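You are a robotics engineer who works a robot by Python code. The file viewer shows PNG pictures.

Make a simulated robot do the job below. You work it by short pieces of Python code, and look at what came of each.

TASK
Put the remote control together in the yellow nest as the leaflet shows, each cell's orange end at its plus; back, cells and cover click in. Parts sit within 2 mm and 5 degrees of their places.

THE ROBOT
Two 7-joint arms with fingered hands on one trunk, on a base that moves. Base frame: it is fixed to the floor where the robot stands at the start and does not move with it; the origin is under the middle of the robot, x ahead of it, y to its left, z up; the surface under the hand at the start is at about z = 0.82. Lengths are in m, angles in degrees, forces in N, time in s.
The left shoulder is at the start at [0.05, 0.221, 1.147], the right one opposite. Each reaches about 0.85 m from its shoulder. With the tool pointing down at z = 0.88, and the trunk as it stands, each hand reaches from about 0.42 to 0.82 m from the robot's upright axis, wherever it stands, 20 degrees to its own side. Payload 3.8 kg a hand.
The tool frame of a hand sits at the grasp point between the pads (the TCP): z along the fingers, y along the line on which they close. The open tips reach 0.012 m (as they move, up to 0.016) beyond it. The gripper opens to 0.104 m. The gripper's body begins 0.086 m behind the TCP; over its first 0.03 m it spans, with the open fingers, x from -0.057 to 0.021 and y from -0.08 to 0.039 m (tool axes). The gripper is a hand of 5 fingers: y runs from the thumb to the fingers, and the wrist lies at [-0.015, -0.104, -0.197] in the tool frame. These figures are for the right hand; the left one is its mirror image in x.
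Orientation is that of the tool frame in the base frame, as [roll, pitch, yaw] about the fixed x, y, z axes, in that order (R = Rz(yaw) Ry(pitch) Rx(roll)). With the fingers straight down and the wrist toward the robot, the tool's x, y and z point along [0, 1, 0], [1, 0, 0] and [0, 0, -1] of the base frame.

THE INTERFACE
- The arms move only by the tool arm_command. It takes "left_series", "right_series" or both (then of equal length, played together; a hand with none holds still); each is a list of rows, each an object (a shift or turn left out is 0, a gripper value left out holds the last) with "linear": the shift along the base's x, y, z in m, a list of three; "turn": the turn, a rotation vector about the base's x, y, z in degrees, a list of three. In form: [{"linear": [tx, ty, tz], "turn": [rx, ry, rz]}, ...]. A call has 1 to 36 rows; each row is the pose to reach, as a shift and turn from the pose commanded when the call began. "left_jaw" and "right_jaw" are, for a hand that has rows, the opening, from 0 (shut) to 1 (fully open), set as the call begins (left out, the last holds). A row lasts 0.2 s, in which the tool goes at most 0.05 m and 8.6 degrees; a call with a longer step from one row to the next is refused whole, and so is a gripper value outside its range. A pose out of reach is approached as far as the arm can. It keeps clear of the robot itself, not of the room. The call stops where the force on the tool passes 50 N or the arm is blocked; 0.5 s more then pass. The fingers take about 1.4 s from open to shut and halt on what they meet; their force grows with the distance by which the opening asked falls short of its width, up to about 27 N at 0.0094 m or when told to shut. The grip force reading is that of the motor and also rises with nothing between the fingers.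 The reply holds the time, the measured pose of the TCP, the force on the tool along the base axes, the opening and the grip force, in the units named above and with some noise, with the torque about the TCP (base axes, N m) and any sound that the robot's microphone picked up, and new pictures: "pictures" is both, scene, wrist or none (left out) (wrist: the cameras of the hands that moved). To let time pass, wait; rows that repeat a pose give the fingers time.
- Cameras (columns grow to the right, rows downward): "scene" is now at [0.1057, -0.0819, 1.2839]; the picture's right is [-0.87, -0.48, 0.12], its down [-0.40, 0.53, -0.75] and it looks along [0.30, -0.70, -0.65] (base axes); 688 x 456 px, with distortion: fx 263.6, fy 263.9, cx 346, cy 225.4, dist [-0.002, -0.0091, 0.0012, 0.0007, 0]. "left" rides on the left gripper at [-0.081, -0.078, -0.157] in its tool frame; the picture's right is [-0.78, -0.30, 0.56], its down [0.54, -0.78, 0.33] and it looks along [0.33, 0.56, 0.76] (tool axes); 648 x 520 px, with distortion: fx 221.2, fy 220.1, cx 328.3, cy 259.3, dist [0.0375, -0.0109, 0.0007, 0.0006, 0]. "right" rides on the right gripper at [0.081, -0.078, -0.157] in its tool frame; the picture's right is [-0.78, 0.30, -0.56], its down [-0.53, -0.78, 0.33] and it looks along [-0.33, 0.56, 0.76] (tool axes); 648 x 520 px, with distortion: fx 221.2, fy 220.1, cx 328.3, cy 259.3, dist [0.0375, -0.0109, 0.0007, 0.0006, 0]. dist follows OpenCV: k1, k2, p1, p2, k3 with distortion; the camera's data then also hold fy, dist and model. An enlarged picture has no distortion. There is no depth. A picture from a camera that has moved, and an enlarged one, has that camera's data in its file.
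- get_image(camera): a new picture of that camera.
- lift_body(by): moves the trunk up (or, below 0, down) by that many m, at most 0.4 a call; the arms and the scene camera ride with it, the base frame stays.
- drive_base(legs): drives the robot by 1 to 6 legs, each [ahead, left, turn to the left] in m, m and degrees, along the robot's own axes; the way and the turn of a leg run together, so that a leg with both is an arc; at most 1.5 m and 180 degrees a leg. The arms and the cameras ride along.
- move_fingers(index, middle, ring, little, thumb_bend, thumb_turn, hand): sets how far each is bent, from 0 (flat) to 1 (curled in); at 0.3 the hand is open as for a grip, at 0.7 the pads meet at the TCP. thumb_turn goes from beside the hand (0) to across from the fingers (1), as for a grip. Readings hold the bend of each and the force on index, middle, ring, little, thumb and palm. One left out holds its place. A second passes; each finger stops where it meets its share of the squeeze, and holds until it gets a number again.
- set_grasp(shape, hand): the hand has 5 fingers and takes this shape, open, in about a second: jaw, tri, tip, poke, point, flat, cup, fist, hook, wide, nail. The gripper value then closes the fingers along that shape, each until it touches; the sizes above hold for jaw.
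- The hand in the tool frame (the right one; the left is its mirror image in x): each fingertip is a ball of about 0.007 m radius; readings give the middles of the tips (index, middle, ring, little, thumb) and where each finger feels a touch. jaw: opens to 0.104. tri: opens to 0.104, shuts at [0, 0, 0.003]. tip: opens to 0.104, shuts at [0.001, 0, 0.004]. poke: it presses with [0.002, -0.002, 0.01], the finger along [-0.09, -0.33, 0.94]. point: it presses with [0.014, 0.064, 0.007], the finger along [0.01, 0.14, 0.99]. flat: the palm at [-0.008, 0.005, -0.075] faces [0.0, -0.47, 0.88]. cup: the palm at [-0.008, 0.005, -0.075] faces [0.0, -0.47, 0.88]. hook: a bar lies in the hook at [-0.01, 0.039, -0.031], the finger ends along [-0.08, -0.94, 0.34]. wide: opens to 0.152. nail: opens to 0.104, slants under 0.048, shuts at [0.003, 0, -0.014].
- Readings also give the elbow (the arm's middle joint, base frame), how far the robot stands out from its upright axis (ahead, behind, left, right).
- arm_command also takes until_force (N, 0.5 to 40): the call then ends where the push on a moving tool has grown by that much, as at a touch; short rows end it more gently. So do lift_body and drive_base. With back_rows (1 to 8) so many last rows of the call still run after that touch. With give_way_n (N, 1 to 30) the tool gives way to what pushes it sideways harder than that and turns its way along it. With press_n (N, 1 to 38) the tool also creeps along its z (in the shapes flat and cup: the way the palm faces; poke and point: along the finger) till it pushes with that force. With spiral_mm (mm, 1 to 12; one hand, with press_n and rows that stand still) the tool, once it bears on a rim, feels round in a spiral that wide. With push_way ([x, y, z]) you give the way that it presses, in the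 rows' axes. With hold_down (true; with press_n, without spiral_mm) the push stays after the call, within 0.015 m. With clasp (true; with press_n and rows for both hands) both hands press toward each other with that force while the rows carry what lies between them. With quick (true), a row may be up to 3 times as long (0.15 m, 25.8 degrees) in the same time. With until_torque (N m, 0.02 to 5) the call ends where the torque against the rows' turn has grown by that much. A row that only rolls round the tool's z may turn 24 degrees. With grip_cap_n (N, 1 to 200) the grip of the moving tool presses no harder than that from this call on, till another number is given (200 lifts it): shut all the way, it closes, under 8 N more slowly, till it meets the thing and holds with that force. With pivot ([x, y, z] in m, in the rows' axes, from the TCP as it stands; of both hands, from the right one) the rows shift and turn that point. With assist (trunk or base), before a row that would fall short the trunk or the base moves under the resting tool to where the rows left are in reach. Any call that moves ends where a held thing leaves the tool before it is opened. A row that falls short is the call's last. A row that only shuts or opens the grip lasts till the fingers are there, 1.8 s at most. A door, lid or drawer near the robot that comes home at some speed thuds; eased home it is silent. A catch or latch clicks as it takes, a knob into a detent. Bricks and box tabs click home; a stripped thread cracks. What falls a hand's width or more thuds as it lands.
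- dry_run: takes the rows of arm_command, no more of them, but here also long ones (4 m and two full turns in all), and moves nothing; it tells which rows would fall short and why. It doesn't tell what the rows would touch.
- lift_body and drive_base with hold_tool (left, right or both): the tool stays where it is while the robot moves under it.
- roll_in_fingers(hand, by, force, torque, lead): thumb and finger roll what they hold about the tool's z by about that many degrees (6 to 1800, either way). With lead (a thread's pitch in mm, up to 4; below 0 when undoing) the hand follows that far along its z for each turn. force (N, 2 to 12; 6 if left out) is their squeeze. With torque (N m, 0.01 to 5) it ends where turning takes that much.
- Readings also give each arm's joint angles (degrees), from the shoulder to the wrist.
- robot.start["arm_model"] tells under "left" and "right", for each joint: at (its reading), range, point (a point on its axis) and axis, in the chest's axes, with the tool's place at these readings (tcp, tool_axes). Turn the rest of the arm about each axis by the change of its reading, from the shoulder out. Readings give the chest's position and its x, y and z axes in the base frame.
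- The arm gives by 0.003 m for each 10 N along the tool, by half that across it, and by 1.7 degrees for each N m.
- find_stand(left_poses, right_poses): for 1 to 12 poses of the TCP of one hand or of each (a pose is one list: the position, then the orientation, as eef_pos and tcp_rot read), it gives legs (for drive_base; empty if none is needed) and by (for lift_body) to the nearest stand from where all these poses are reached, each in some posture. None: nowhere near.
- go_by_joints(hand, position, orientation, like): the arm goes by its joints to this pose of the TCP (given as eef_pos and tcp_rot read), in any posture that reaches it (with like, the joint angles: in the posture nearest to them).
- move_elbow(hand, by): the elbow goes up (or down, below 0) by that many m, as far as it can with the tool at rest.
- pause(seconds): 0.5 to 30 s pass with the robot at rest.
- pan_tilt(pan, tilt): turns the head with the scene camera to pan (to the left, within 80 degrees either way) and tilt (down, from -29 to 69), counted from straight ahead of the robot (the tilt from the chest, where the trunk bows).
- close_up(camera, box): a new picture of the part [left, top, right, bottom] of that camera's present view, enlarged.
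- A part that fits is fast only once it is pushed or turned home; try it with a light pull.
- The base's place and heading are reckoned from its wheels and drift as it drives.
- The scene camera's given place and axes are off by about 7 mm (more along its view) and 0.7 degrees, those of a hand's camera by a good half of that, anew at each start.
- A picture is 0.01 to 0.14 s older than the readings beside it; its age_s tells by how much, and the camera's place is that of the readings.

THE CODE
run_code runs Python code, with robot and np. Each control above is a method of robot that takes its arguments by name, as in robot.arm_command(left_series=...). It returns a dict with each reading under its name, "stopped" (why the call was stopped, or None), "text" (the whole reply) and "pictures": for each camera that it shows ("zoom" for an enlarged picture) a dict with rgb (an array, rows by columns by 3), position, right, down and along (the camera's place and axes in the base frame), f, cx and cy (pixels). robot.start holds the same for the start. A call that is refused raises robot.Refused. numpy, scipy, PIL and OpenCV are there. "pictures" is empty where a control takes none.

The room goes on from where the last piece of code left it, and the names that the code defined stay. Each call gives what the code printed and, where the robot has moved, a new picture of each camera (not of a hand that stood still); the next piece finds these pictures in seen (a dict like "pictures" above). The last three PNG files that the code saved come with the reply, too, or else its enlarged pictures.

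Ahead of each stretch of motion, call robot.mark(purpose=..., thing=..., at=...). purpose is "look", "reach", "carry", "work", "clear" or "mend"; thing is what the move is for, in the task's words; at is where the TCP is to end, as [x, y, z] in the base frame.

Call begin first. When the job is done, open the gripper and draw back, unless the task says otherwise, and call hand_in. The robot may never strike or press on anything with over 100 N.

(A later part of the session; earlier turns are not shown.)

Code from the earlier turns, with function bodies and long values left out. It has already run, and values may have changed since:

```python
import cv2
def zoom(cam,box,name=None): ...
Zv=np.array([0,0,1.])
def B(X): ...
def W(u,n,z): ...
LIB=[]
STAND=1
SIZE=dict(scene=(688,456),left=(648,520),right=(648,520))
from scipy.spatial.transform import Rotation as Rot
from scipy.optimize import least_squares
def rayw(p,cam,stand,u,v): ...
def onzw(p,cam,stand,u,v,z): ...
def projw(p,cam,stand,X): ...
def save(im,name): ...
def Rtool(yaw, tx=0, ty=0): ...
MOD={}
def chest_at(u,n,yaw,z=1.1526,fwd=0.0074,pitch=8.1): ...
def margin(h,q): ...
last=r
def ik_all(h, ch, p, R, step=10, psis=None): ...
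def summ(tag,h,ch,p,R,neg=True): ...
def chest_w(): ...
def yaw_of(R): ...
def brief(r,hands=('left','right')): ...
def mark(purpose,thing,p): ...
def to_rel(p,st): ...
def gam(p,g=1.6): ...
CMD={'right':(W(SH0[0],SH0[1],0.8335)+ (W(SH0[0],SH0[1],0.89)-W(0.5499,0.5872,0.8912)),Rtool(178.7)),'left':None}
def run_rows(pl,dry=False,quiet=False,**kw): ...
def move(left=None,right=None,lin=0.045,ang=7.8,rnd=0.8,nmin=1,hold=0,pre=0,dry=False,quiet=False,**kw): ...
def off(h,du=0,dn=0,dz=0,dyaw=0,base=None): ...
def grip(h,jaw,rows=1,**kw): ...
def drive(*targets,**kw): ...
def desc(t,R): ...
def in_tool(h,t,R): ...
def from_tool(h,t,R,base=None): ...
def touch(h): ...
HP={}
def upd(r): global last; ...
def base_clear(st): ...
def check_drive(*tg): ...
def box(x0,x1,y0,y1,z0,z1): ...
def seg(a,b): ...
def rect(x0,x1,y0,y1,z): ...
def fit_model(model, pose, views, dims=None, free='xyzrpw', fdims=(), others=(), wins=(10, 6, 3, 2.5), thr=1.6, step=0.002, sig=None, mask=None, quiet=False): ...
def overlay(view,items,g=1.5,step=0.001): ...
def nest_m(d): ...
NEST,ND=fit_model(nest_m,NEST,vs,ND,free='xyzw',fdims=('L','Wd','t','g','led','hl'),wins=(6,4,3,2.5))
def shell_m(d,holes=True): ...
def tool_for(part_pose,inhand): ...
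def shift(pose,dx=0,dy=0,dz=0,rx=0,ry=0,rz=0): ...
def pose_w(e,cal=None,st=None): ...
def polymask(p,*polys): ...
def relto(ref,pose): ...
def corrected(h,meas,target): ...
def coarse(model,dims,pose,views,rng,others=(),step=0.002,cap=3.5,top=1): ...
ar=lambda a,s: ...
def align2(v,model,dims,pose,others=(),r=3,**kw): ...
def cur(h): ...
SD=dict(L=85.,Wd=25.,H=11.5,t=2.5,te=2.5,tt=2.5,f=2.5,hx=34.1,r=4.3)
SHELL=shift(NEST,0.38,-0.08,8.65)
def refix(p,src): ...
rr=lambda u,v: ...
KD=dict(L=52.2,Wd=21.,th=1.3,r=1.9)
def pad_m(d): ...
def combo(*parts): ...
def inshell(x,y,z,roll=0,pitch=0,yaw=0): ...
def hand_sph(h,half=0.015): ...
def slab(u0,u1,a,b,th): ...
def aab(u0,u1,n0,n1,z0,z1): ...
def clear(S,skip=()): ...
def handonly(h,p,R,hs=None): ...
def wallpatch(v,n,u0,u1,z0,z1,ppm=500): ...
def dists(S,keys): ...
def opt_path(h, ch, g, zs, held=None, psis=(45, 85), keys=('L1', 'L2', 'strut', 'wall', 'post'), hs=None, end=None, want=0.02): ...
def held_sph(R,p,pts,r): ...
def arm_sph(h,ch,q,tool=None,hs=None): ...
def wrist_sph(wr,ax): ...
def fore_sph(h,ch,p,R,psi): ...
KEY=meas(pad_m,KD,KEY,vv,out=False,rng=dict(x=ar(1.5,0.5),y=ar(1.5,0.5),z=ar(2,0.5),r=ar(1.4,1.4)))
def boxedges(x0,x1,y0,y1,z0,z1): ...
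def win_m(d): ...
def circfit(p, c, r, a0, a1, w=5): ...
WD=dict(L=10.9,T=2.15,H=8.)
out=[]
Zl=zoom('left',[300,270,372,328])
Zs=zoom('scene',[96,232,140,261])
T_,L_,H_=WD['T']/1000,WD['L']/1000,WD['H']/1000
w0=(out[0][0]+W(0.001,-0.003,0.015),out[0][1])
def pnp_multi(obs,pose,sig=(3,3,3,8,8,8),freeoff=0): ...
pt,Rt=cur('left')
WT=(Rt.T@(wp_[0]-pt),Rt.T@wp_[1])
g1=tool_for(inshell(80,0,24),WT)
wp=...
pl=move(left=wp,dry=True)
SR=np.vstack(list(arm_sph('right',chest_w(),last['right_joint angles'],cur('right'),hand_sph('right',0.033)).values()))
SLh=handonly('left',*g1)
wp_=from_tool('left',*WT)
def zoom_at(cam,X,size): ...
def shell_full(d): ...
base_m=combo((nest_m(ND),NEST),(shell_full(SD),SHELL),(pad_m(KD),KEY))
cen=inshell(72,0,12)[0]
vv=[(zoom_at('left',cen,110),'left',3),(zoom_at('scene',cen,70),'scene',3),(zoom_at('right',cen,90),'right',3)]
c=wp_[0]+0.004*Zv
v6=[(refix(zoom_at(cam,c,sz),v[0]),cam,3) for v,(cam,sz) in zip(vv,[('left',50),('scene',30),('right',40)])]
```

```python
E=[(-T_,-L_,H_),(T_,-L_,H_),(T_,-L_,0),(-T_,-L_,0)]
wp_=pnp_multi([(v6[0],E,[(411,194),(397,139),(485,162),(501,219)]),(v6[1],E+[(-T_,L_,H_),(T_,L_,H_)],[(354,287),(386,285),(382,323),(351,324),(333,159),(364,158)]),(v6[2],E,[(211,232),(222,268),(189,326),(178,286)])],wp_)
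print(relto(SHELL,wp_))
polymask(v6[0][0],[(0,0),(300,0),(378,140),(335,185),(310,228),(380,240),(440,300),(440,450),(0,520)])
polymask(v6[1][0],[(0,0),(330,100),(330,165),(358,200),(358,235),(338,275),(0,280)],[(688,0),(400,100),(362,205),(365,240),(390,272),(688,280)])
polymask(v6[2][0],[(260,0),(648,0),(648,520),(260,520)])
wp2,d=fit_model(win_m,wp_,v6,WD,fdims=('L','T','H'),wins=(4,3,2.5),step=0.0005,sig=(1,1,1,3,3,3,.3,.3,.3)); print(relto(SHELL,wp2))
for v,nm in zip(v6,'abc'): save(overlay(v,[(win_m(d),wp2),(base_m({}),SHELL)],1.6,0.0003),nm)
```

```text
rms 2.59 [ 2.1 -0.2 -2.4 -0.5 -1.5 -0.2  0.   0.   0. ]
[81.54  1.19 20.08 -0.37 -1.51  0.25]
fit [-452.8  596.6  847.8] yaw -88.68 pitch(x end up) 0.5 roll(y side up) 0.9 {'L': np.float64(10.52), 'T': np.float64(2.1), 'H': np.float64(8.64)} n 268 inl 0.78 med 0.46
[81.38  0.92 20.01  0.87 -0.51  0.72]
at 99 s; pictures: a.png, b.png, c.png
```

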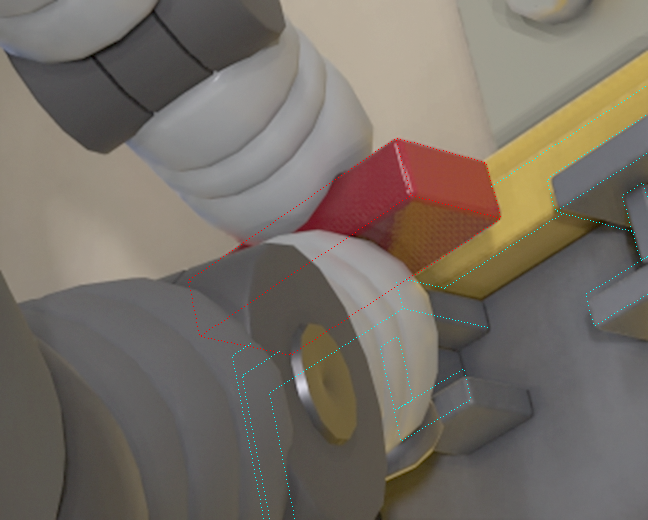

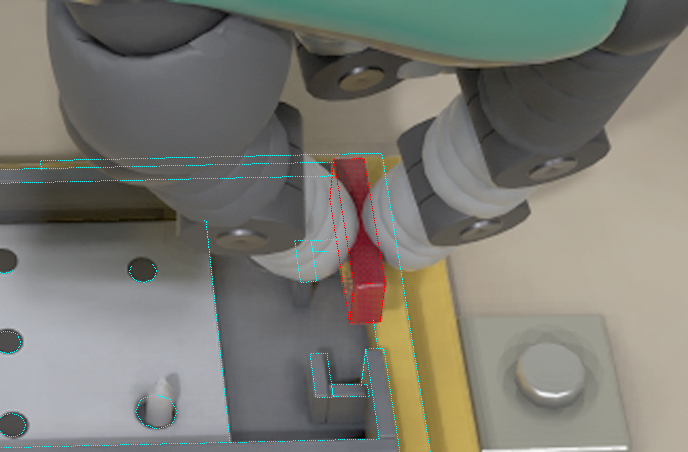

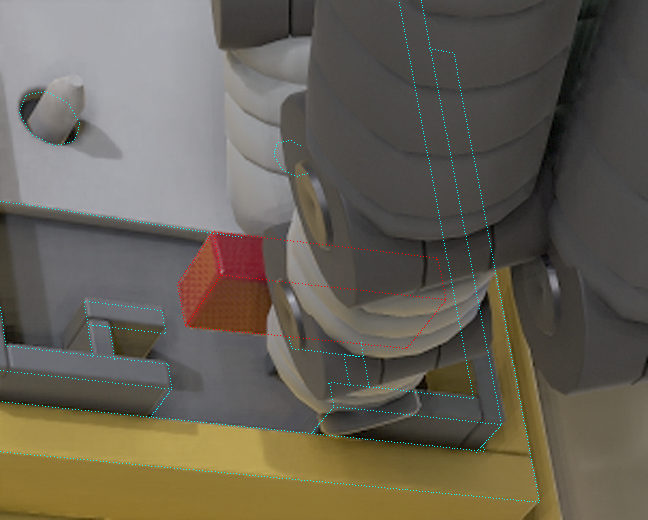

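```python
WD=d; wp_=wp2; WT=in_tool('left',*wp_)
r=move(left=[corrected('left',wp_,inshell(79.6,0.3,14.5,0.3,-0.8,0.2)),corrected('left',wp_,inshell(79.5,0,10.3,0.3,-0.8,0.2))],lin=0.003,rnd=0.2,until_force=2,pictures='both'); touch('left')
def look_win(pred):
    global vv,v6
    vv=[(zoom_at('left',cen,110),'left',3),(zoom_at('scene',cen,70),'scene',3),(zoom_at('right',cen,90),'right',3)]
    for v in vv: hand_mask(v,'left',0.0,extra=[[*(pred[0]+0.004*Zv+s*pred[1][:,1]),0.005] for s in (-0.008,-0.004,0,0.004,0.008)]); align2(v,base_m,{},SHELL,r=2.5,step=0.001,quiet=True)
    v6=[(refix(zoom_at(cam,pred[0]+0.004*Zv,sz),v[0]),cam,3) for v,(cam,sz) in zip(vv,[('left',50),('scene',30),('right',40)])]
    for v in v6: v[0]['_mask']=~redmask(v[0])
    bo=[(SHELL,base_m({})[1])]
    c=coarse(win_m,WD,pred,v6,dict(x=ar(2,0.25),y=ar(2,0.25),z=ar(2,0.25)),bo,step=0.0007)
    q,_=fit_model(win_m,c,v6,WD,wins=(4,3,2.5),step=0.0005,sig=(1,1,1,3,3,3),others=bo); print('pred',relto(SHELL,pred),'meas',relto(SHELL,q))
    for v,nm in zip(v6,'abc'): save(overlay(v,[(win_m(WD),q),(base_m({}),SHELL)],1.6,0.0003),nm)
    return q
def redmask(p,grow=9):
    f=p['rgb'].astype(float); m=(f[...,0]>1.7*f[...,1])&(f[...,0]>40); return cv2.dilate(m.astype(np.uint8),np.ones((2*grow+1,2*grow+1),np.uint8))>0
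def sph_mask(view,S):
    p,cam,st=view; R,t=pose_w(dict(p=p,cam=cam,stand=st)); m=np.zeros(p['rgb'].shape[:2],np.uint8); an=np.linspace(0,6.283,20)[:,None]
    for s in S:
        d=s[:3]-t; L=np.linalg.norm(d); d=d/L
        if d@R[:,2]<0.45 or L<s[3]*1.5: continue
        a=np.cross(d,[0.3,0.2,1]);a/=np.linalg.norm(a);b=np.cross(d,a); rr_=s[3]/np.sqrt(1-(s[3]/L)**2)
        cv2.fillPoly(m,[np.clip(np.rint(projw(p,cam,st,s[:3]+rr_*(np.cos(an)*a+np.sin(an)*b))),-5000,5000).astype(np.int32)],1)
    return m>0
def hand_mask(view,h,half,extra=None):
    S=np.vstack(list(arm_sph(h,chest_w(),last[h+'_joint angles'],cur(h),hand_sph(h,half)).values())); S[:,3]+=0.002
    ft=np.array(last[h+'_fingertips']); p,R=cur(h); S=np.vstack([S,np.c_[ft@R.T+p,np.full(5,0.011)]])
    if extra is not None: S=np.vstack([S,extra])
    view[0]['_mask']=sph_mask(view,S)
wp_=look_win(from_tool('left',*WT))
```

```text
t 100.1 stopped: None
  left [-0.4505  0.595   0.8541] yaw -86.2 tilt [-6.8 13.5] F [-0.5  0.4 -0.2] w 0.0 g 2.4 ff [4.0, 0.0, 0.0, 0.0, 4.0, 0.1] 
     q [68.5, 27.3, -73.6, 98.6, 70.4, -50.0, -27.4] elb [-0.041  0.39   1.021]
  > left joints allow a turn about the tool's z of: [150.0, -140.0]
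left tips [[-0.0013, 0.0075, 0.0056], [0.0087, -0.004, -0.053], [0.0246, -0.0064, -0.0608], [0.0355, -0.0075, -0.0669], [-0.0007, -0.0085, 0.0035]] ['left_touch: [[-0.0009, 0.0021, 0.0034], -, -, -, [-0.0007, -0.0025, 0.004]]']
fit [-450.9  594.7  839.4] yaw -88.28 pitch(x end up) 0.2 roll(y side up) -0.3 {} n 327 inl 0.64 med 0.71
pred [80.01 -0.6  11.66  0.37 -0.53  0.3 ] meas [79.43 -0.97 11.61 -0.26 -0.17  1.12]
at 100 s; pictures: scene, left, a.png, b.png, c.png
```

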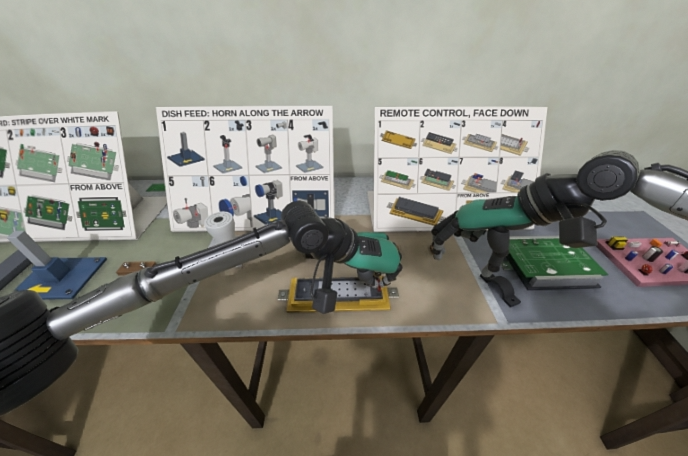

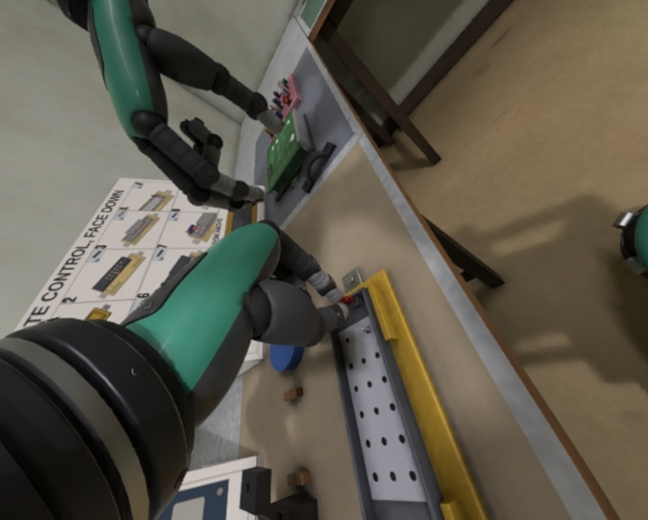

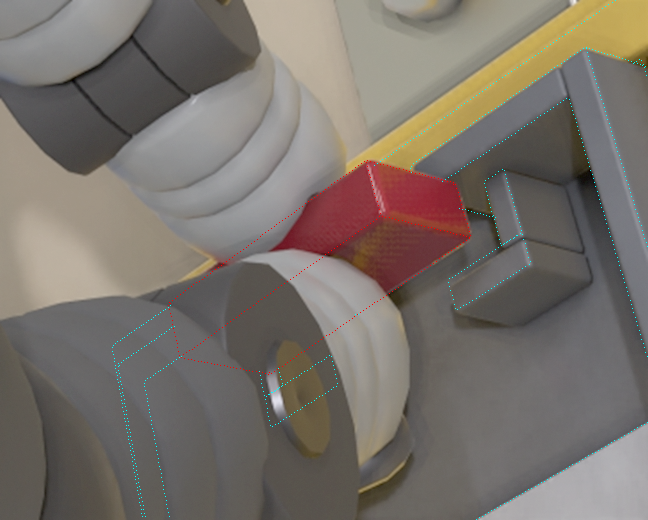

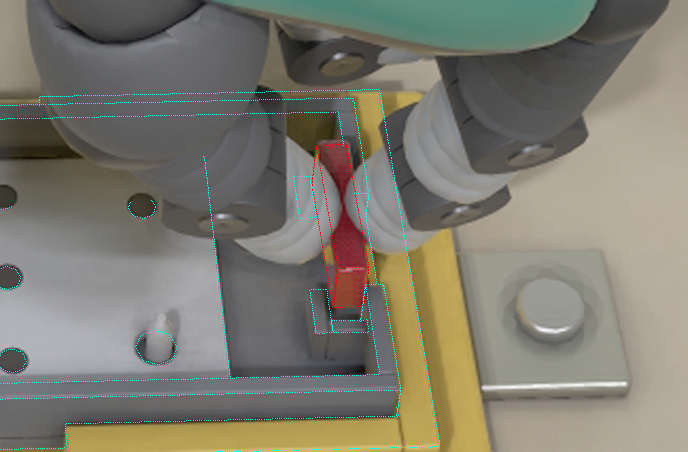

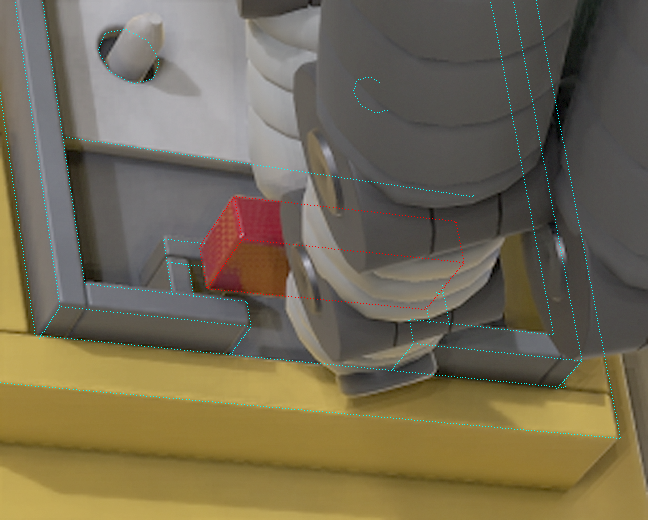

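```python
WT=in_tool('left',*wp_)
rows=[corrected('left',wp_,inshell(79.5,-0.6,10.6,0,-0.2,0.7)),corrected('left',wp_,inshell(80.0,-0.15,9.3,0,-0.2,0.3))]
r=run_rows({'left':rows+[rows[-1]]},until_force=2,pictures='both'); touch('left')
wp_=look_win(inshell(80,-0.2,9.4))
```

```text
t 101.0 stopped: None
  left [-0.4506  0.5951  0.8527] yaw -87.1 tilt [-7.1 13.6] F [ 1.  -1.4  0.7] w 0.0 g 2.9 ff [4.0, 0.0, 0.0, 0.0, 3.9, 0.0] 
     q [68.2, 27.3, -73.5, 97.9, 71.7, -49.6, -29.4] elb [-0.043  0.389  1.017]
  > left joints allow a turn about the tool's z of: [150.0, -140.0]
left tips [[-0.0013, 0.0075, 0.0056], [0.0087, -0.004, -0.053], [0.0246, -0.0064, -0.0608], [0.0355, -0.0075, -0.0669], [-0.0007, -0.0085, 0.0035]] ['left_touch: [[-0.0002, 0.0017, 0.0037], -, -, -, [-0.0007, -0.0028, 0.0037]]']
fit [-450.8  595.7  837. ] yaw -89.21 pitch(x end up) 0.1 roll(y side up) -0.1 {} n 324 inl 0.60 med 0.73
pred [80.  -0.2  9.4  0.   0.   0. ] meas [79.31  0.07  9.18 -0.11 -0.1   0.19]
at 101 s; pictures: scene, a.png, b.png, c.png
```

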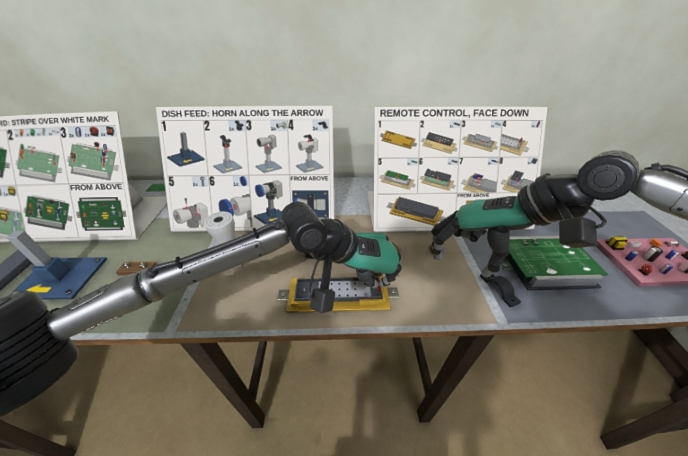

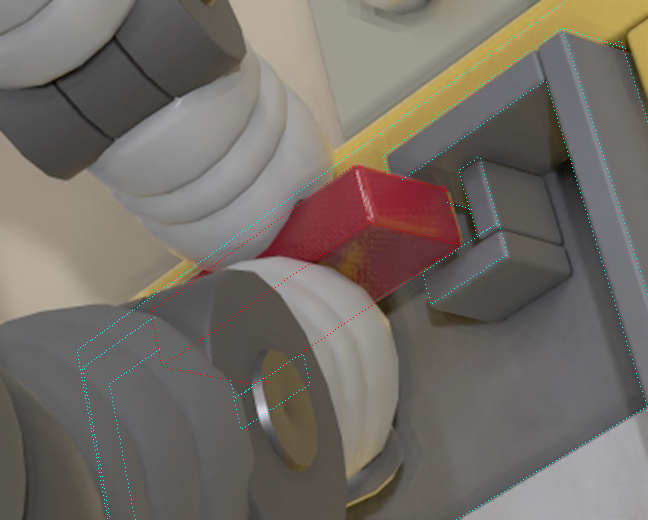

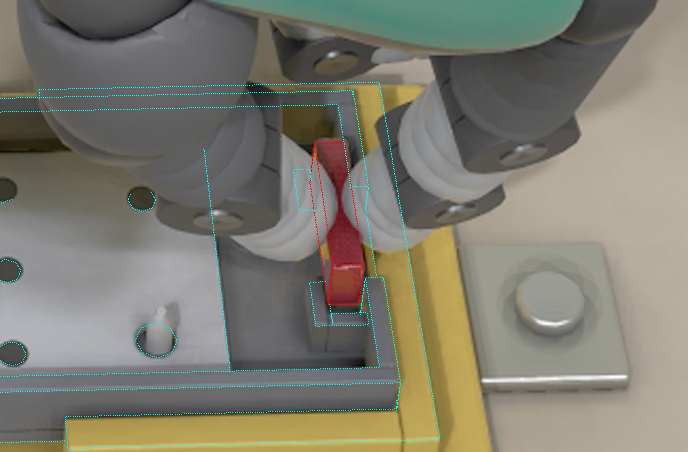

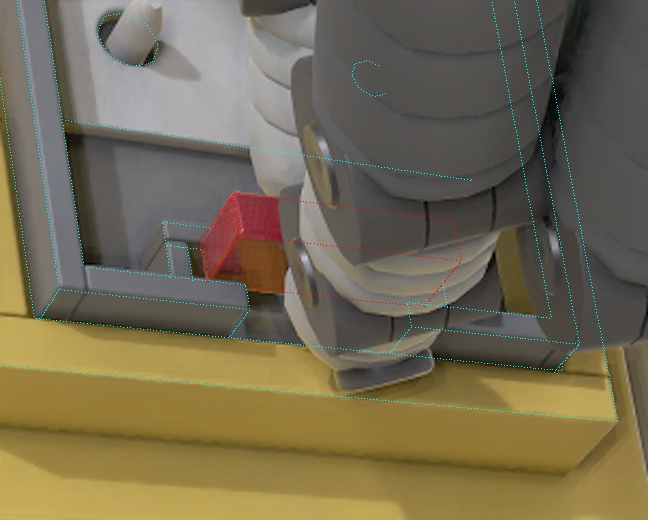

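```python
a=corrected('left',wp_,inshell(80.3,0.0,9.1,-0.1,-0.1,0.1))
rows=[a,a]+[off('left',0,0,-0.0008*k,base=a) for k in range(1,6)]
r=run_rows({'left':rows},until_force=2.2,pictures='both'); touch('left')
wp_=look_win(inshell(80,0,7.3))
```

```text
t 102.6 stopped: None
  left [-0.4509  0.5952  0.8485] yaw -87.0 tilt [-7.1 13.5] F [-1.  -0.4 -1. ] w 0.0 g 2.7 ff [3.9, 0.1, 0.0, 0.1, 4.0, 0.0] 
     q [67.9, 27.1, -73.7, 97.8, 71.3, -49.3, -29.3] elb [-0.04   0.392  1.016]
  > left joints allow a turn about the tool's z of: [150.0, -140.0]
left tips [[-0.0013, 0.0075, 0.0056], [0.0087, -0.004, -0.053], [0.0246, -0.0064, -0.0608], [0.0355, -0.0075, -0.0669], [0.0001, -0.0087, 0.0031]] ['left_touch: [[-0.001, 0.0011, 0.0045], -, -, -, [0.0002, -0.0031, 0.0037]]']
fit [-451.6  595.4  833.2] yaw -89.51 pitch(x end up) 0.5 roll(y side up) 1.0 {} n 233 inl 0.66 med 0.54
pred [80.  -0.   7.3  0.   0.   0. ] meas [80.13 -0.32  5.42  1.   -0.54 -0.1 ]
at 103 s; pictures: scene, left, a.png, b.png, c.png
```

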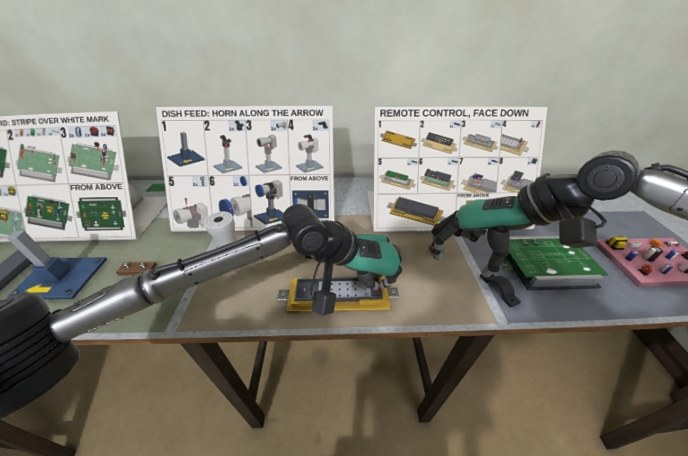

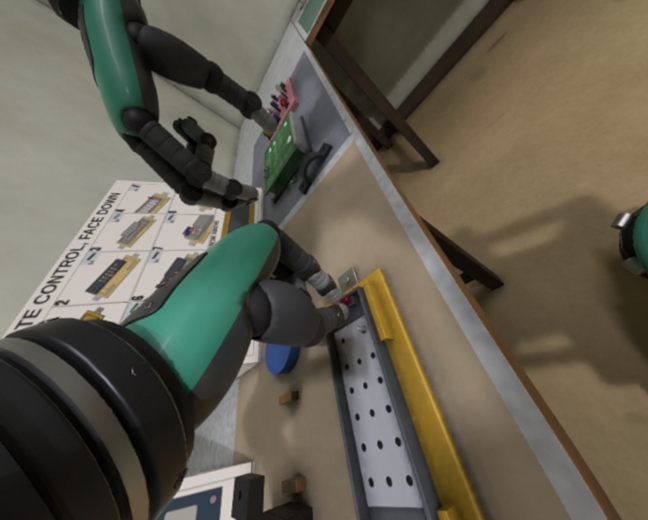

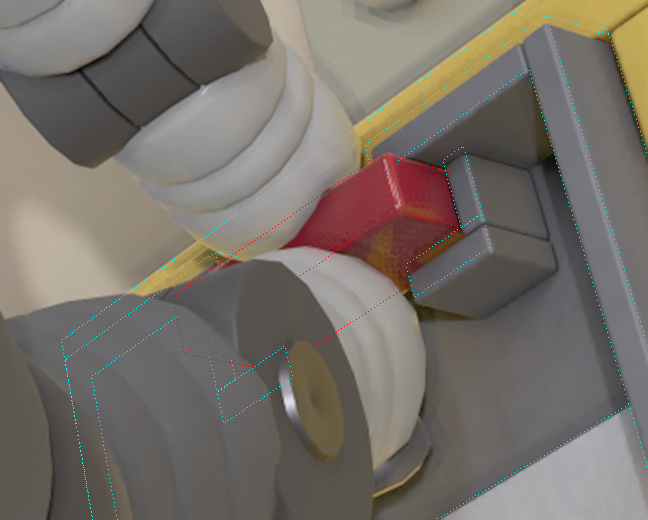

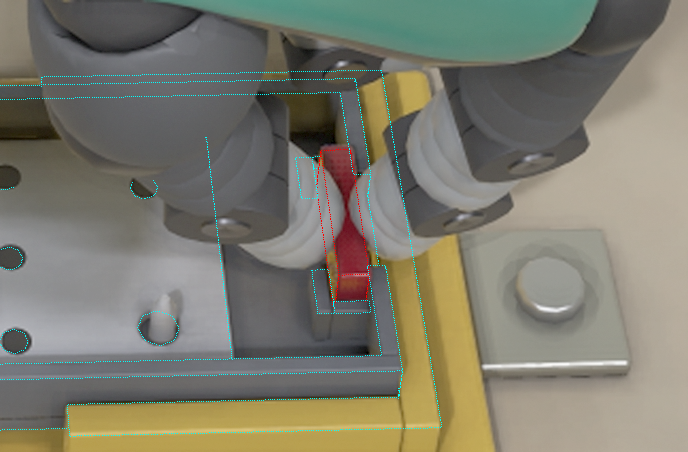

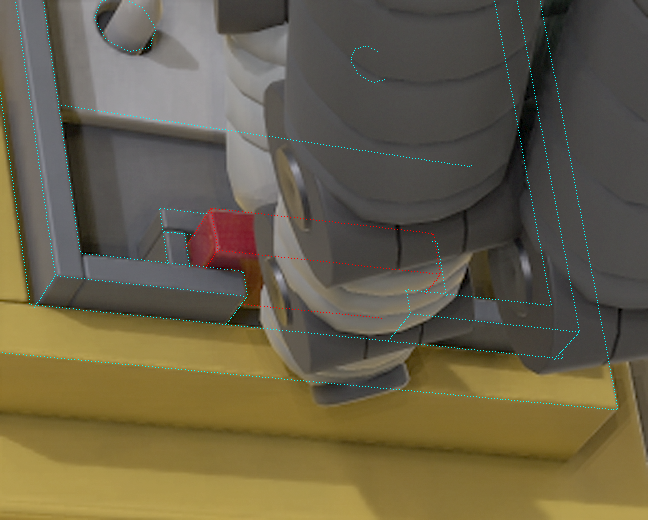

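```python
mark('clear','red window',W(-0.44,0.59,0.90))
r=grip('left',0.10,rows=2,quiet=True)
r=move(left=[off('left',0,0,0.02),off('left',0.015,-0.005,0.05)],lin=0.02,pictures='both')
wp_=look_win(inshell(80,0,2.6))
```

```text
t 105.6 stopped: None
  left [-0.4367  0.5893  0.8979] yaw -87.0 tilt [-7.1 13.6] F [ 0.1  0.1 -0.6] w 0.01 g 0.0 ff [0.0, 0.0, 0.0, 0.1, 0.2, 0.0] 
     q [71.0, 30.3, -70.3, 103.1, 74.3, -54.2, -27.0] elb [-0.027  0.393  1.033]
  > left joints allow a turn about the tool's z of: [160.0, -120.0]
fit [-451.8  596.3  829.9] yaw -89.78 pitch(x end up) 1.6 roll(y side up) 1.1 {} n 350 inl 0.71 med 0.55
pred [80.  -0.   2.6  0.   0.   0. ] meas [80.28  0.64  2.05  1.09 -1.58 -0.36]
at 106 s; pictures: scene, left, a.png, b.png, c.png
```

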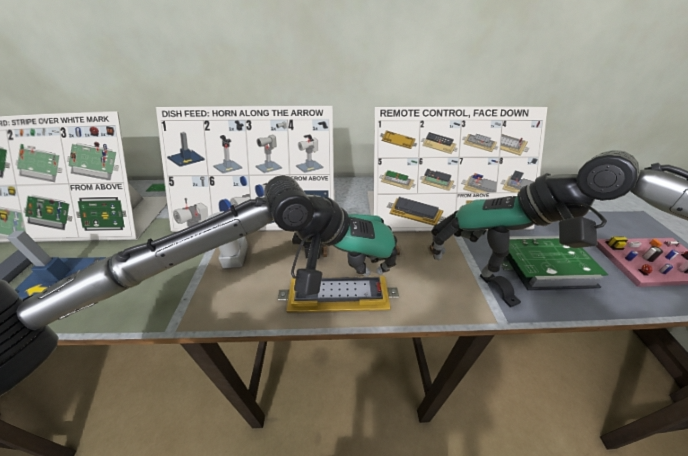

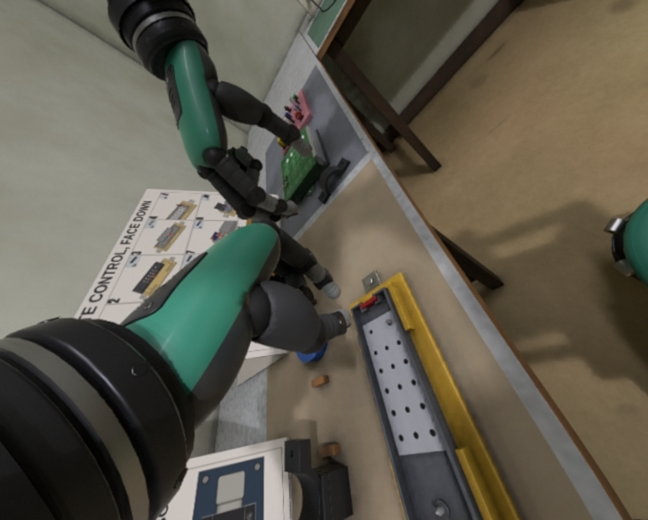

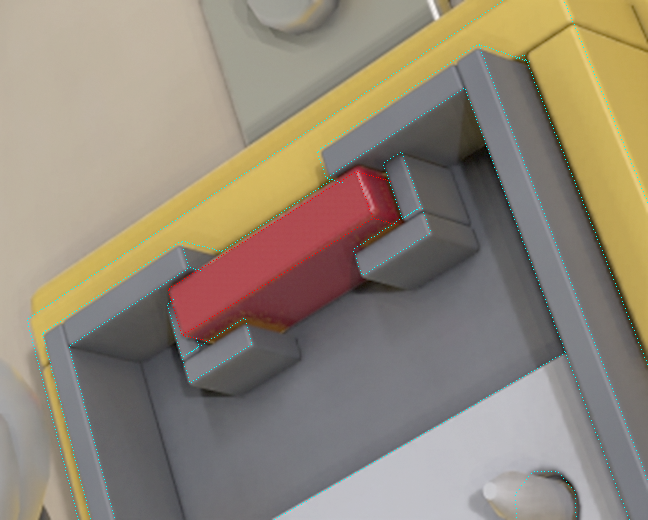

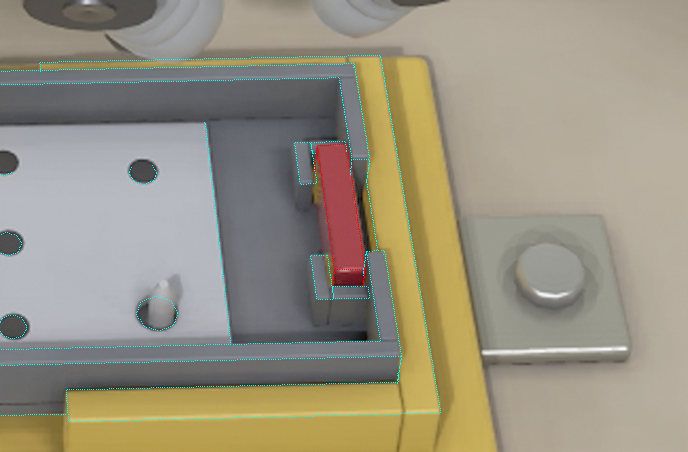

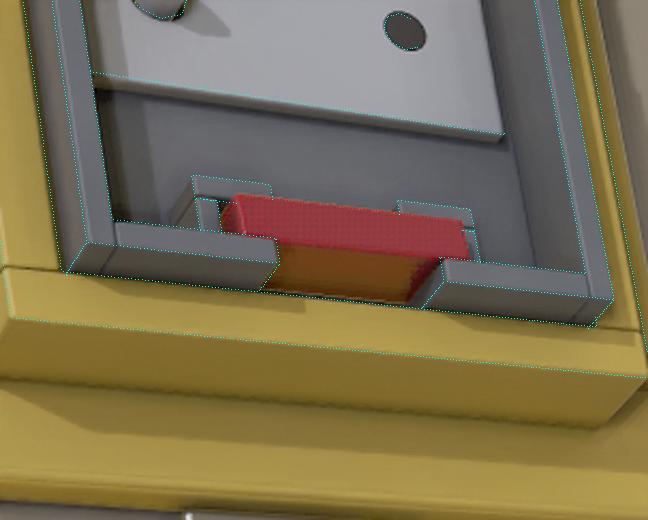

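```python
WINP=wp_
HO=hand_sph('right',0.044)
def evalB(st,psi,ug,ty,tx=0,dpsi=12):
    ch=chest_at(*st); c=9
    for z in (0.833,0.86,0.885,0.91,0.94,0.98):
        R=Rtool(90,tx,ty);p=W(ug,1.0045,z); wr=p+R@np.array([-0.015,-0.104,-0.197])
        if np.linalg.norm(wr-ch[0]-ch[1]@MOD['right']['pt'][1])>0.612: return -1
        c=min(c,dists(handonly('right',p,R,HO),('L1','L2','strut','wall')).min(),*[dists(fore_sph('right',ch,p,R,psi+e),('L1','L2','post','horn')).min() for e in (-dpsi,dpsi)])
    return c
for st in [(0.28,0.25,45),(0.3,0.28,45),(0.28,0.25,60),(0.3,0.22,60),(0.3,0.26,70),(0.28,0.22,75),(0.28,0.2,85),(0.25,0.22,85)]:
    out=[]
    for psi in (20,40,60,80):
        b=max((evalB(st,psi,ug,ty),ug,ty) for ug in (0.18,0.188,0.196) for ty in (-2,-6,-10)); out.append((psi,round(float(b[0]),4),b[1],b[2]))
    ch=chest_at(*st); print(st,'base %.3f'%base_clear(st),'shoulder',B(ch[0]+ch[1]@MOD['right']['pt'][1]).round(2),out)
```

```text
(0.28, 0.25, 45) base 0.079 shoulder [0.16 0.44 1.15] [(20, 0.0022, 0.196, -10), (40, -0.0028, 0.196, -2), (60, -0.0076, 0.196, -2), (80, -0.0089, 0.196, -2)]
(0.3, 0.28, 45) base 0.047 shoulder [0.18 0.47 1.15] [(20, 0.0022, 0.196, -10), (40, -0.0078, 0.196, -2), (60, -0.0125, 0.196, -6), (80, -0.0129, 0.196, -10)]
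(0.28, 0.25, 60) base 0.028 shoulder [0.21 0.46 1.15] [(20, 0.0029, 0.188, -6), (40, 0.0015, 0.196, -2), (60, -0.0041, 0.196, -2), (80, -0.0059, 0.196, -2)]
(0.3, 0.22, 60) base 0.062 shoulder [0.23 0.43 1.15] [(20, 0.0034, 0.18, -2), (40, 0.0068, 0.188, -2), (60, 0.0038, 0.188, -2), (80, 0.0037, 0.188, -2)]
(0.3, 0.26, 70) base -0.013 shoulder [0.27 0.48 1.15] [(20, -0.0104, 0.18, -2), (40, 0.0042, 0.188, -2), (60, 0.0022, 0.196, -10), (80, 0.0021, 0.196, -2)]
(0.28, 0.22, 75) base -0.000 shoulder [0.27 0.45 1.15] [(20, -0.003, 0.18, -6), (40, 0.0057, 0.188, -10), (60, 0.0066, 0.188, -2), (80, 0.0083, 0.188, -2)]
(0.28, 0.2, 85) base -0.005 shoulder [0.31 0.42 1.15] [(20, -1.0, 0.196, -2), (40, -1.0, 0.196, -2), (60, -1.0, 0.196, -2), (80, -1.0, 0.196, -2)]
(0.25, 0.22, 85) base -0.037 shoulder [0.28 0.44 1.15] [(20, -0.005, 0.18, -6), (40, 0.0056, 0.188, -10), (60, 0.0065, 0.188, -6), (80, 0.007, 0.188, -2)]
at 106 s; pictures: none, as the robot has not moved
```

```python
res=[]
for yaw in (55,62,69):
  for u in (0.29,0.31,0.33):
    for n in (0.19,0.21,0.23):
        st=(u,n,yaw); bc=base_clear(st)
        if bc<0.02: continue
        b=max((min(evalB(st,psi,ug,-3,dpsi=0) for psi in (50,80)),ug) for ug in (0.182,0.188,0.194)); ch=chest_at(*st)
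        R=Rtool(90,0,-3); L=np.linalg.norm(W(b[1],1.0045,0.833)+R@np.array([-0.015,-0.104,-0.197])-ch[0]-ch[1]@MOD['right']['pt'][1])
        res.append((round(float(b[0]),4),st,b[1],round(float(bc),3),round(float(L),3)))
for x in sorted(res,reverse=True)[:8]: print(x)
st=sorted(res,reverse=True)[0][1]; ch=chest_at(*st)
for z in (0.833,0.86,0.885,0.91,0.94,1.0,1.08,1.13):
    R=Rtool(90,0,-3);p=W(0.188,1.0045,z)
    print(z,'hand',clear(handonly('right',p,R,HO)),[ (a,round(float(clear({k:v for k,v in arm_sph('right',ch,q).items() if k!='hand'})[0]),3),q.round(0)) for a,q in ik_all('right',ch,p,R,psis=(65,)) if q[5]<0])
summ('back','left',ch,(0.368,0.632,0.835),Rtool(87))
```

```text
(0.0063, (0.33, 0.23, 62), 0.188, 0.049, 0.603)
(0.0061, (0.31, 0.23, 69), 0.188, 0.022, 0.599)
(0.0057, (0.33, 0.23, 69), 0.182, 0.031, 0.608)
(0.0042, (0.29, 0.21, 62), 0.188, 0.06, 0.611)
(0.004, (0.33, 0.23, 55), 0.194, 0.049, 0.603)
(0.004, (0.31, 0.23, 62), 0.194, 0.047, 0.595)
(0.004, (0.31, 0.23, 55), 0.194, 0.065, 0.598)
(0.004, (0.29, 0.21, 69), 0.194, 0.033, 0.61)
0.833 hand (np.float64(0.014447135826035639), 'wall', array([0.206, 1.049, 0.871])) [(65, 0.005, array([ 161.,  112., -131.,   40.,  100.,  -86.,  -94.])), (65, 0.005, array([-19.,  68.,  49.,  40., 100., -86., -94.]))]
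0.86 hand (np.float64(0.014447135826035639), 'wall', array([0.206, 1.049, 0.898])) [(65, 0.003, array([ 155.,  111., -125.,   43.,  101.,  -88.,  -91.])), (65, 0.003, array([-25.,  69.,  55.,  43., 101., -88., -91.]))]
0.885 hand (np.float64(0.012563816404409369), 'L1', array([0.103, 0.911, 1.047])) [(65, 0.002, array([ 150.,  110., -120.,   45.,  101.,  -89.,  -89.])), (65, 0.002, array([-30.,  70.,  60.,  45., 101., -89., -89.]))]
0.91 hand (np.float64(0.010002157010979847), 'L1', array([0.103, 0.911, 1.072])) [(65, 0.006, array([ 145.,  109., -114.,   47.,  102.,  -91.,  -87.])), (65, 0.006, array([-35.,  71.,  66.,  47., 102., -91., -87.]))]
0.94 hand (np.float64(0.014447135826035639), 'wall', array([0.206, 1.049, 0.978])) [(65, 0.026, array([ 139.,  107., -107.,   47.,  103.,  -93.,  -85.])), (65, 0.026, array([-41.,  73.,  73.,  47., 103., -93., -85.]))]
1.0 hand (np.float64(0.014447135826035639), 'wall', array([0.206, 1.049, 1.038])) [(65, 0.034, array([123., 103., -89.,  46., 105., -97., -82.])), (65, 0.034, array([-57.,  77.,  91.,  46., 105., -97., -82.]))]
1.08 hand (np.float64(0.014447135826035639), 'wall', array([0.206, 1.049, 1.118])) [(65, 0.033, array([  75.,   99.,  -40.,   38.,  108., -104.,  -81.]))]
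1.13 hand (np.float64(0.014447135826035639), 'wall', array([0.206, 1.049, 1.168])) [(65, 0.034, array([  19.,  101.,   17.,   25.,  108., -109.,  -84.]))]
back none
at 106 s; pictures: none, as the robot has not moved
```

```python
def lift_eval(st,psi,ug,ty,tx=0,yaw=90,zt=0.0,ng=1.0045,full=False):
    ch=chest_at(*st,z=1.1526+zt); R=Rtool(yaw,tx,ty); p=W(ug,ng,0.833)
    o=[q for a,q in ik_all('right',ch,p,R,psis=(psi,)) if q[5]<0]
    if not o: return -1,None
    q=max(o,key=lambda q:margin('right',q).min()); S=np.vstack(list(arm_sph('right',ch,q,(p,R),HO).values()))
    cs=[clear(S+np.array([0,0,dz,0])) for dz in np.arange(0,0.13,0.015)]
    return (cs if full else min(c[0] for c in cs)),q
res=[]
for st in [(0.28,0.25,30),(0.3,0.28,30),(0.33,0.28,30),(0.28,0.25,45),(0.31,0.25,45),(0.33,0.26,45),(0.33,0.24,55),(0.31,0.24,55),(0.33,0.23,62),(0.35,0.29,20)]:
    out=[]
    for psi in (-20,0,20,40,60,100,130,150):
        b=max((lift_eval(st,psi,ug,ty)[0],ug,ty) for ug in (0.182,0.188,0.194,0.2) for ty in (-2,-6)); out.append((psi,round(float(b[0])*1000),b[1],b[2]))
    print(st,'base %.3f'%base_clear(st),out,'back',len(ik_all('left',chest_at(*st),W(0.368,0.632,0.835),Rtool(87))))
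```

```text
(0.28, 0.25, 30) base 0.062 [(-20, 10, 0.188, -6), (0, 6, 0.188, -6), (20, 3, 0.194, -6), (40, -2, 0.2, -6), (60, -5, 0.2, -6), (100, -7, 0.2, -6), (130, -1000, 0.2, -2), (150, -1000, 0.2, -2)] back 8
(0.3, 0.28, 30) base 0.043 [(-20, 1, 0.182, -2), (0, 9, 0.188, -2), (20, 2, 0.194, -2), (40, -6, 0.2, -2), (60, -13, 0.2, -2), (100, -15, 0.2, -2), (130, -1000, 0.2, -2), (150, -1000, 0.2, -2)] back 8
(0.33, 0.28, 30) base 0.021 [(-20, -6, 0.182, -2), (0, 9, 0.188, -6), (20, 4, 0.194, -2), (40, -2, 0.2, -2), (60, -6, 0.2, -2), (100, -9, 0.2, -2), (130, -1000, 0.2, -2), (150, -1000, 0.2, -2)] back 4
(0.28, 0.25, 45) base 0.079 [(-20, -8, 0.182, -2), (0, 9, 0.188, -6), (20, 4, 0.194, -2), (40, -3, 0.2, -2), (60, -12, 0.2, -2), (100, -14, 0.2, -2), (130, -1000, 0.2, -2), (150, -1000, 0.2, -2)] back 0
(0.31, 0.25, 45) base 0.054 [(-20, -14, 0.182, -2), (0, 6, 0.182, -6), (20, 7, 0.188, -2), (40, 0, 0.194, -2), (60, -4, 0.2, -2), (100, -7, 0.2, -2), (130, -1000, 0.2, -2), (150, -1000, 0.2, -2)] back 0
(0.33, 0.26, 45) base 0.032 [(-20, -21, 0.182, -2), (0, -1, 0.182, -6), (20, 9, 0.188, -2), (40, 2, 0.194, -2), (60, -3, 0.2, -2), (100, -6, 0.2, -2), (130, -1000, 0.2, -2), (150, -1000, 0.2, -2)] back 0
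(0.33, 0.24, 55) base 0.043 [(-20, -22, 0.182, -2), (0, -9, 0.182, -6), (20, 9, 0.188, -6), (40, 6, 0.188, -2), (60, 3, 0.194, -2), (100, -1, 0.194, -2), (130, -1000, 0.2, -2), (150, -1000, 0.2, -2)] back 0
(0.31, 0.24, 55) base 0.059 [(-20, -23, 0.182, -6), (0, -5, 0.182, -2), (20, 10, 0.188, -2), (40, 4, 0.194, -2), (60, -2, 0.2, -2), (100, -2, 0.2, -2), (130, -1000, 0.2, -2), (150, -1000, 0.2, -2)] back 0
(0.33, 0.23, 62) base 0.049 [(-20, -22, 0.194, -2), (0, -13, 0.182, -6), (20, 6, 0.182, -6), (40, 10, 0.188, -2), (60, 7, 0.188, -2), (100, 4, 0.194, -2), (130, -1000, 0.2, -2), (150, -1000, 0.2, -2)] back 0
(0.35, 0.29, 20) base -0.013 [(-20, 8, 0.182, -2), (0, 10, 0.188, -2), (20, 7, 0.188, -2), (40, 4, 0.194, -2), (60, 2, 0.194, -2), (100, 0, 0.194, -2), (130, -1000, 0.2, -2), (150, -1000, 0.2, -2)] back 6
at 106 s; pictures: none, as the robot has not moved
```

```python
full=lambda pid,cam:[e for e in LIB if e['pid']==pid and e['cam']==cam and e['p'].get('dist') is not None][0]
ims=[full('r2','right'),full('rn1','right'),full('r3','right')]
save(np.hstack([gam({'rgb':cv2.resize(e['p']['rgb'][0:420,0:300],None,fx=1.4,fy=1.4)},1.9) for e in ims]),'a')
check_drive((0.05,0.1,25),(0.33,0.23,62)); check_drive((0.12,0.09,35),(0.33,0.23,62))
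```

```text
(0.05, 0.1, 25) clear 0.083
(0.33, 0.23, 62) clear -0.006
(0.12, 0.09, 35) clear 0.046
(0.33, 0.23, 62) clear 0.043
at 106 s; pictures: a.png
```

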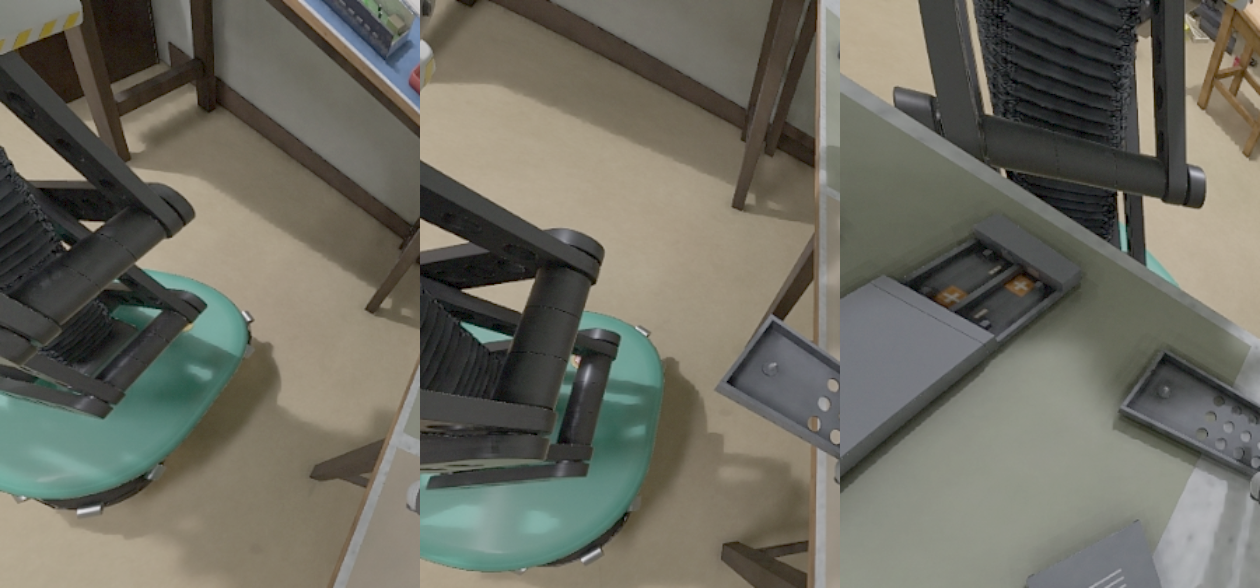

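```python
sts=[(0.002,0.002,1.37),(-0.377,0.106,1.82),(0.203,0.265,41.2)]
def tri_rel(pts):
    A_=np.zeros((3,3));b=np.zeros(3);rs=[]
    for e,st,q in zip(ims,sts,pts):
        if q is None: continue
        o,d=rayw(e['p'],'right',e['stand'],*q); o1=np.array(to_rel(o,st)); d1=np.array(to_rel(o+d,st))-o1; M=np.eye(3)-np.outer(d1,d1);A_+=M;b+=M@o1; rs.append((o1,M))
    X=np.linalg.solve(A_,b); return X.round(3),[round(float(np.linalg.norm(M@(X-o))),3) for o,M in rs]
print('bar left end',tri_rel([(128,144),(113,174),(259,133)]))
print('lower bar left',tri_rel([(137,214),(127,240),None]))
print('LF wheel',tri_rel([(177,226),(158,236),None]),'RF wheel',tri_rel([(64,364),(123,396),None]),tri_rel([(113,337),(150,365),None]))
for q in [(135,300),(165,270),(90,345),(0,352)]:
    print(np.round(to_rel(onzw(ims[0]['p'],'right',1,*q,0.2),sts[0]),2))
```

```text
bar left end (array([0.134, 0.125, 0.732]), [0.001, 0.004, 0.004])
lower bar left (array([0.123, 0.127, 0.435]), [0.001, 0.001])
LF wheel (array([0.161, 0.271, 0.163]), [0.0, 0.0]) RF wheel (array([ 0.165, -0.274,  0.189]), [0.0, 0.0]) (array([ 0.216, -0.187,  0.16 ]), [0.01, 0.01])
[ 0.21 -0.06  0.2 ]
[0.23 0.07 0.2 ]
[ 0.19 -0.21  0.2 ]
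[ 0.04 -0.28  0.2 ]
at 106 s; pictures: none, as the robot has not moved
```

```python
mark('reach','green board',W(0.188,1.0045,0.833))
c0=chest_w(); r=upd(robot.lift_body(by=0.22)); CMD.update(left=None,right=None); brief(r)
c1=chest_w(); print('chest moved',B(c1[0]-c0[0]),Rot.from_matrix(c0[1].T@c1[1]).as_rotvec(degrees=True),r['trunk travel left (down, up)'])
if min(cur('left')[0][2],cur('right')[0][2])>1.1:
    r=drive((0.12,0.09,35),(0.33,0.23,62))
    r=upd(robot.pan_tilt(pan=-62,tilt=33))
```

```text
t 108.8 stopped: None
  left [-0.436   0.5897  1.1165] yaw -87.1 tilt [-7.2 13.5] F [ 0.3  0.4 -0.6] w 0.01 g 0.1 ff [0.0, 0.0, 0.0, 0.0, 0.0, 0.1] 
     q [54.7, 22.5, -58.1, 92.8, 71.3, -61.7, -37.8] elb [-0.061  0.347  1.225]
  right [-0.5888  0.5827  1.1487] yaw 55.3 tilt [-0.3  0.4] F [-0.3 -0.   0.2] w 0.0666 g 0.1 ff [0.0, 0.1, 0.0, 0.0, 0.0, 0.0] 
     q [51.3, 65.4, -48.6, 106.4, 90.1, -64.0, -21.3] elb [-0.853  0.255  1.302]
chest moved [-0.0013 -0.0403  0.22  ] [-0.0006 -8.0983  0.0005] [-0.445, 0.012]
t 114.2 stopped: None
  left [0.7163 0.5124 1.1187] yaw -26.2 tilt [-7.2 13.6] F [-0.7 -0.8  0.7] w 0.0101 g 0.0 ff [0.0, 0.1, 0.0, 0.0, 0.1, 0.1] 
     q [54.9, 22.3, -58.1, 92.8, 71.3, -61.7, -37.7] elb [0.685 0.065 1.224]
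  right [0.635 0.641 1.151] yaw 116.0 tilt [-0.5  0.2] F [ 0.2 -0.7 -0.4] w 0.0666 g 0.1 ff [0.0, 0.1, 0.0, 0.0, 0.0, 0.0] 
     q [51.4, 65.5, -48.6, 106.4, 90.2, -64.1, -21.3] elb [0.221 0.715 1.3  ]
stand [ 0.327  0.228 62.31 ] out [0.53, 0.367, 0.384, 0.554]
at 116 s; pictures: scene, right, left
```

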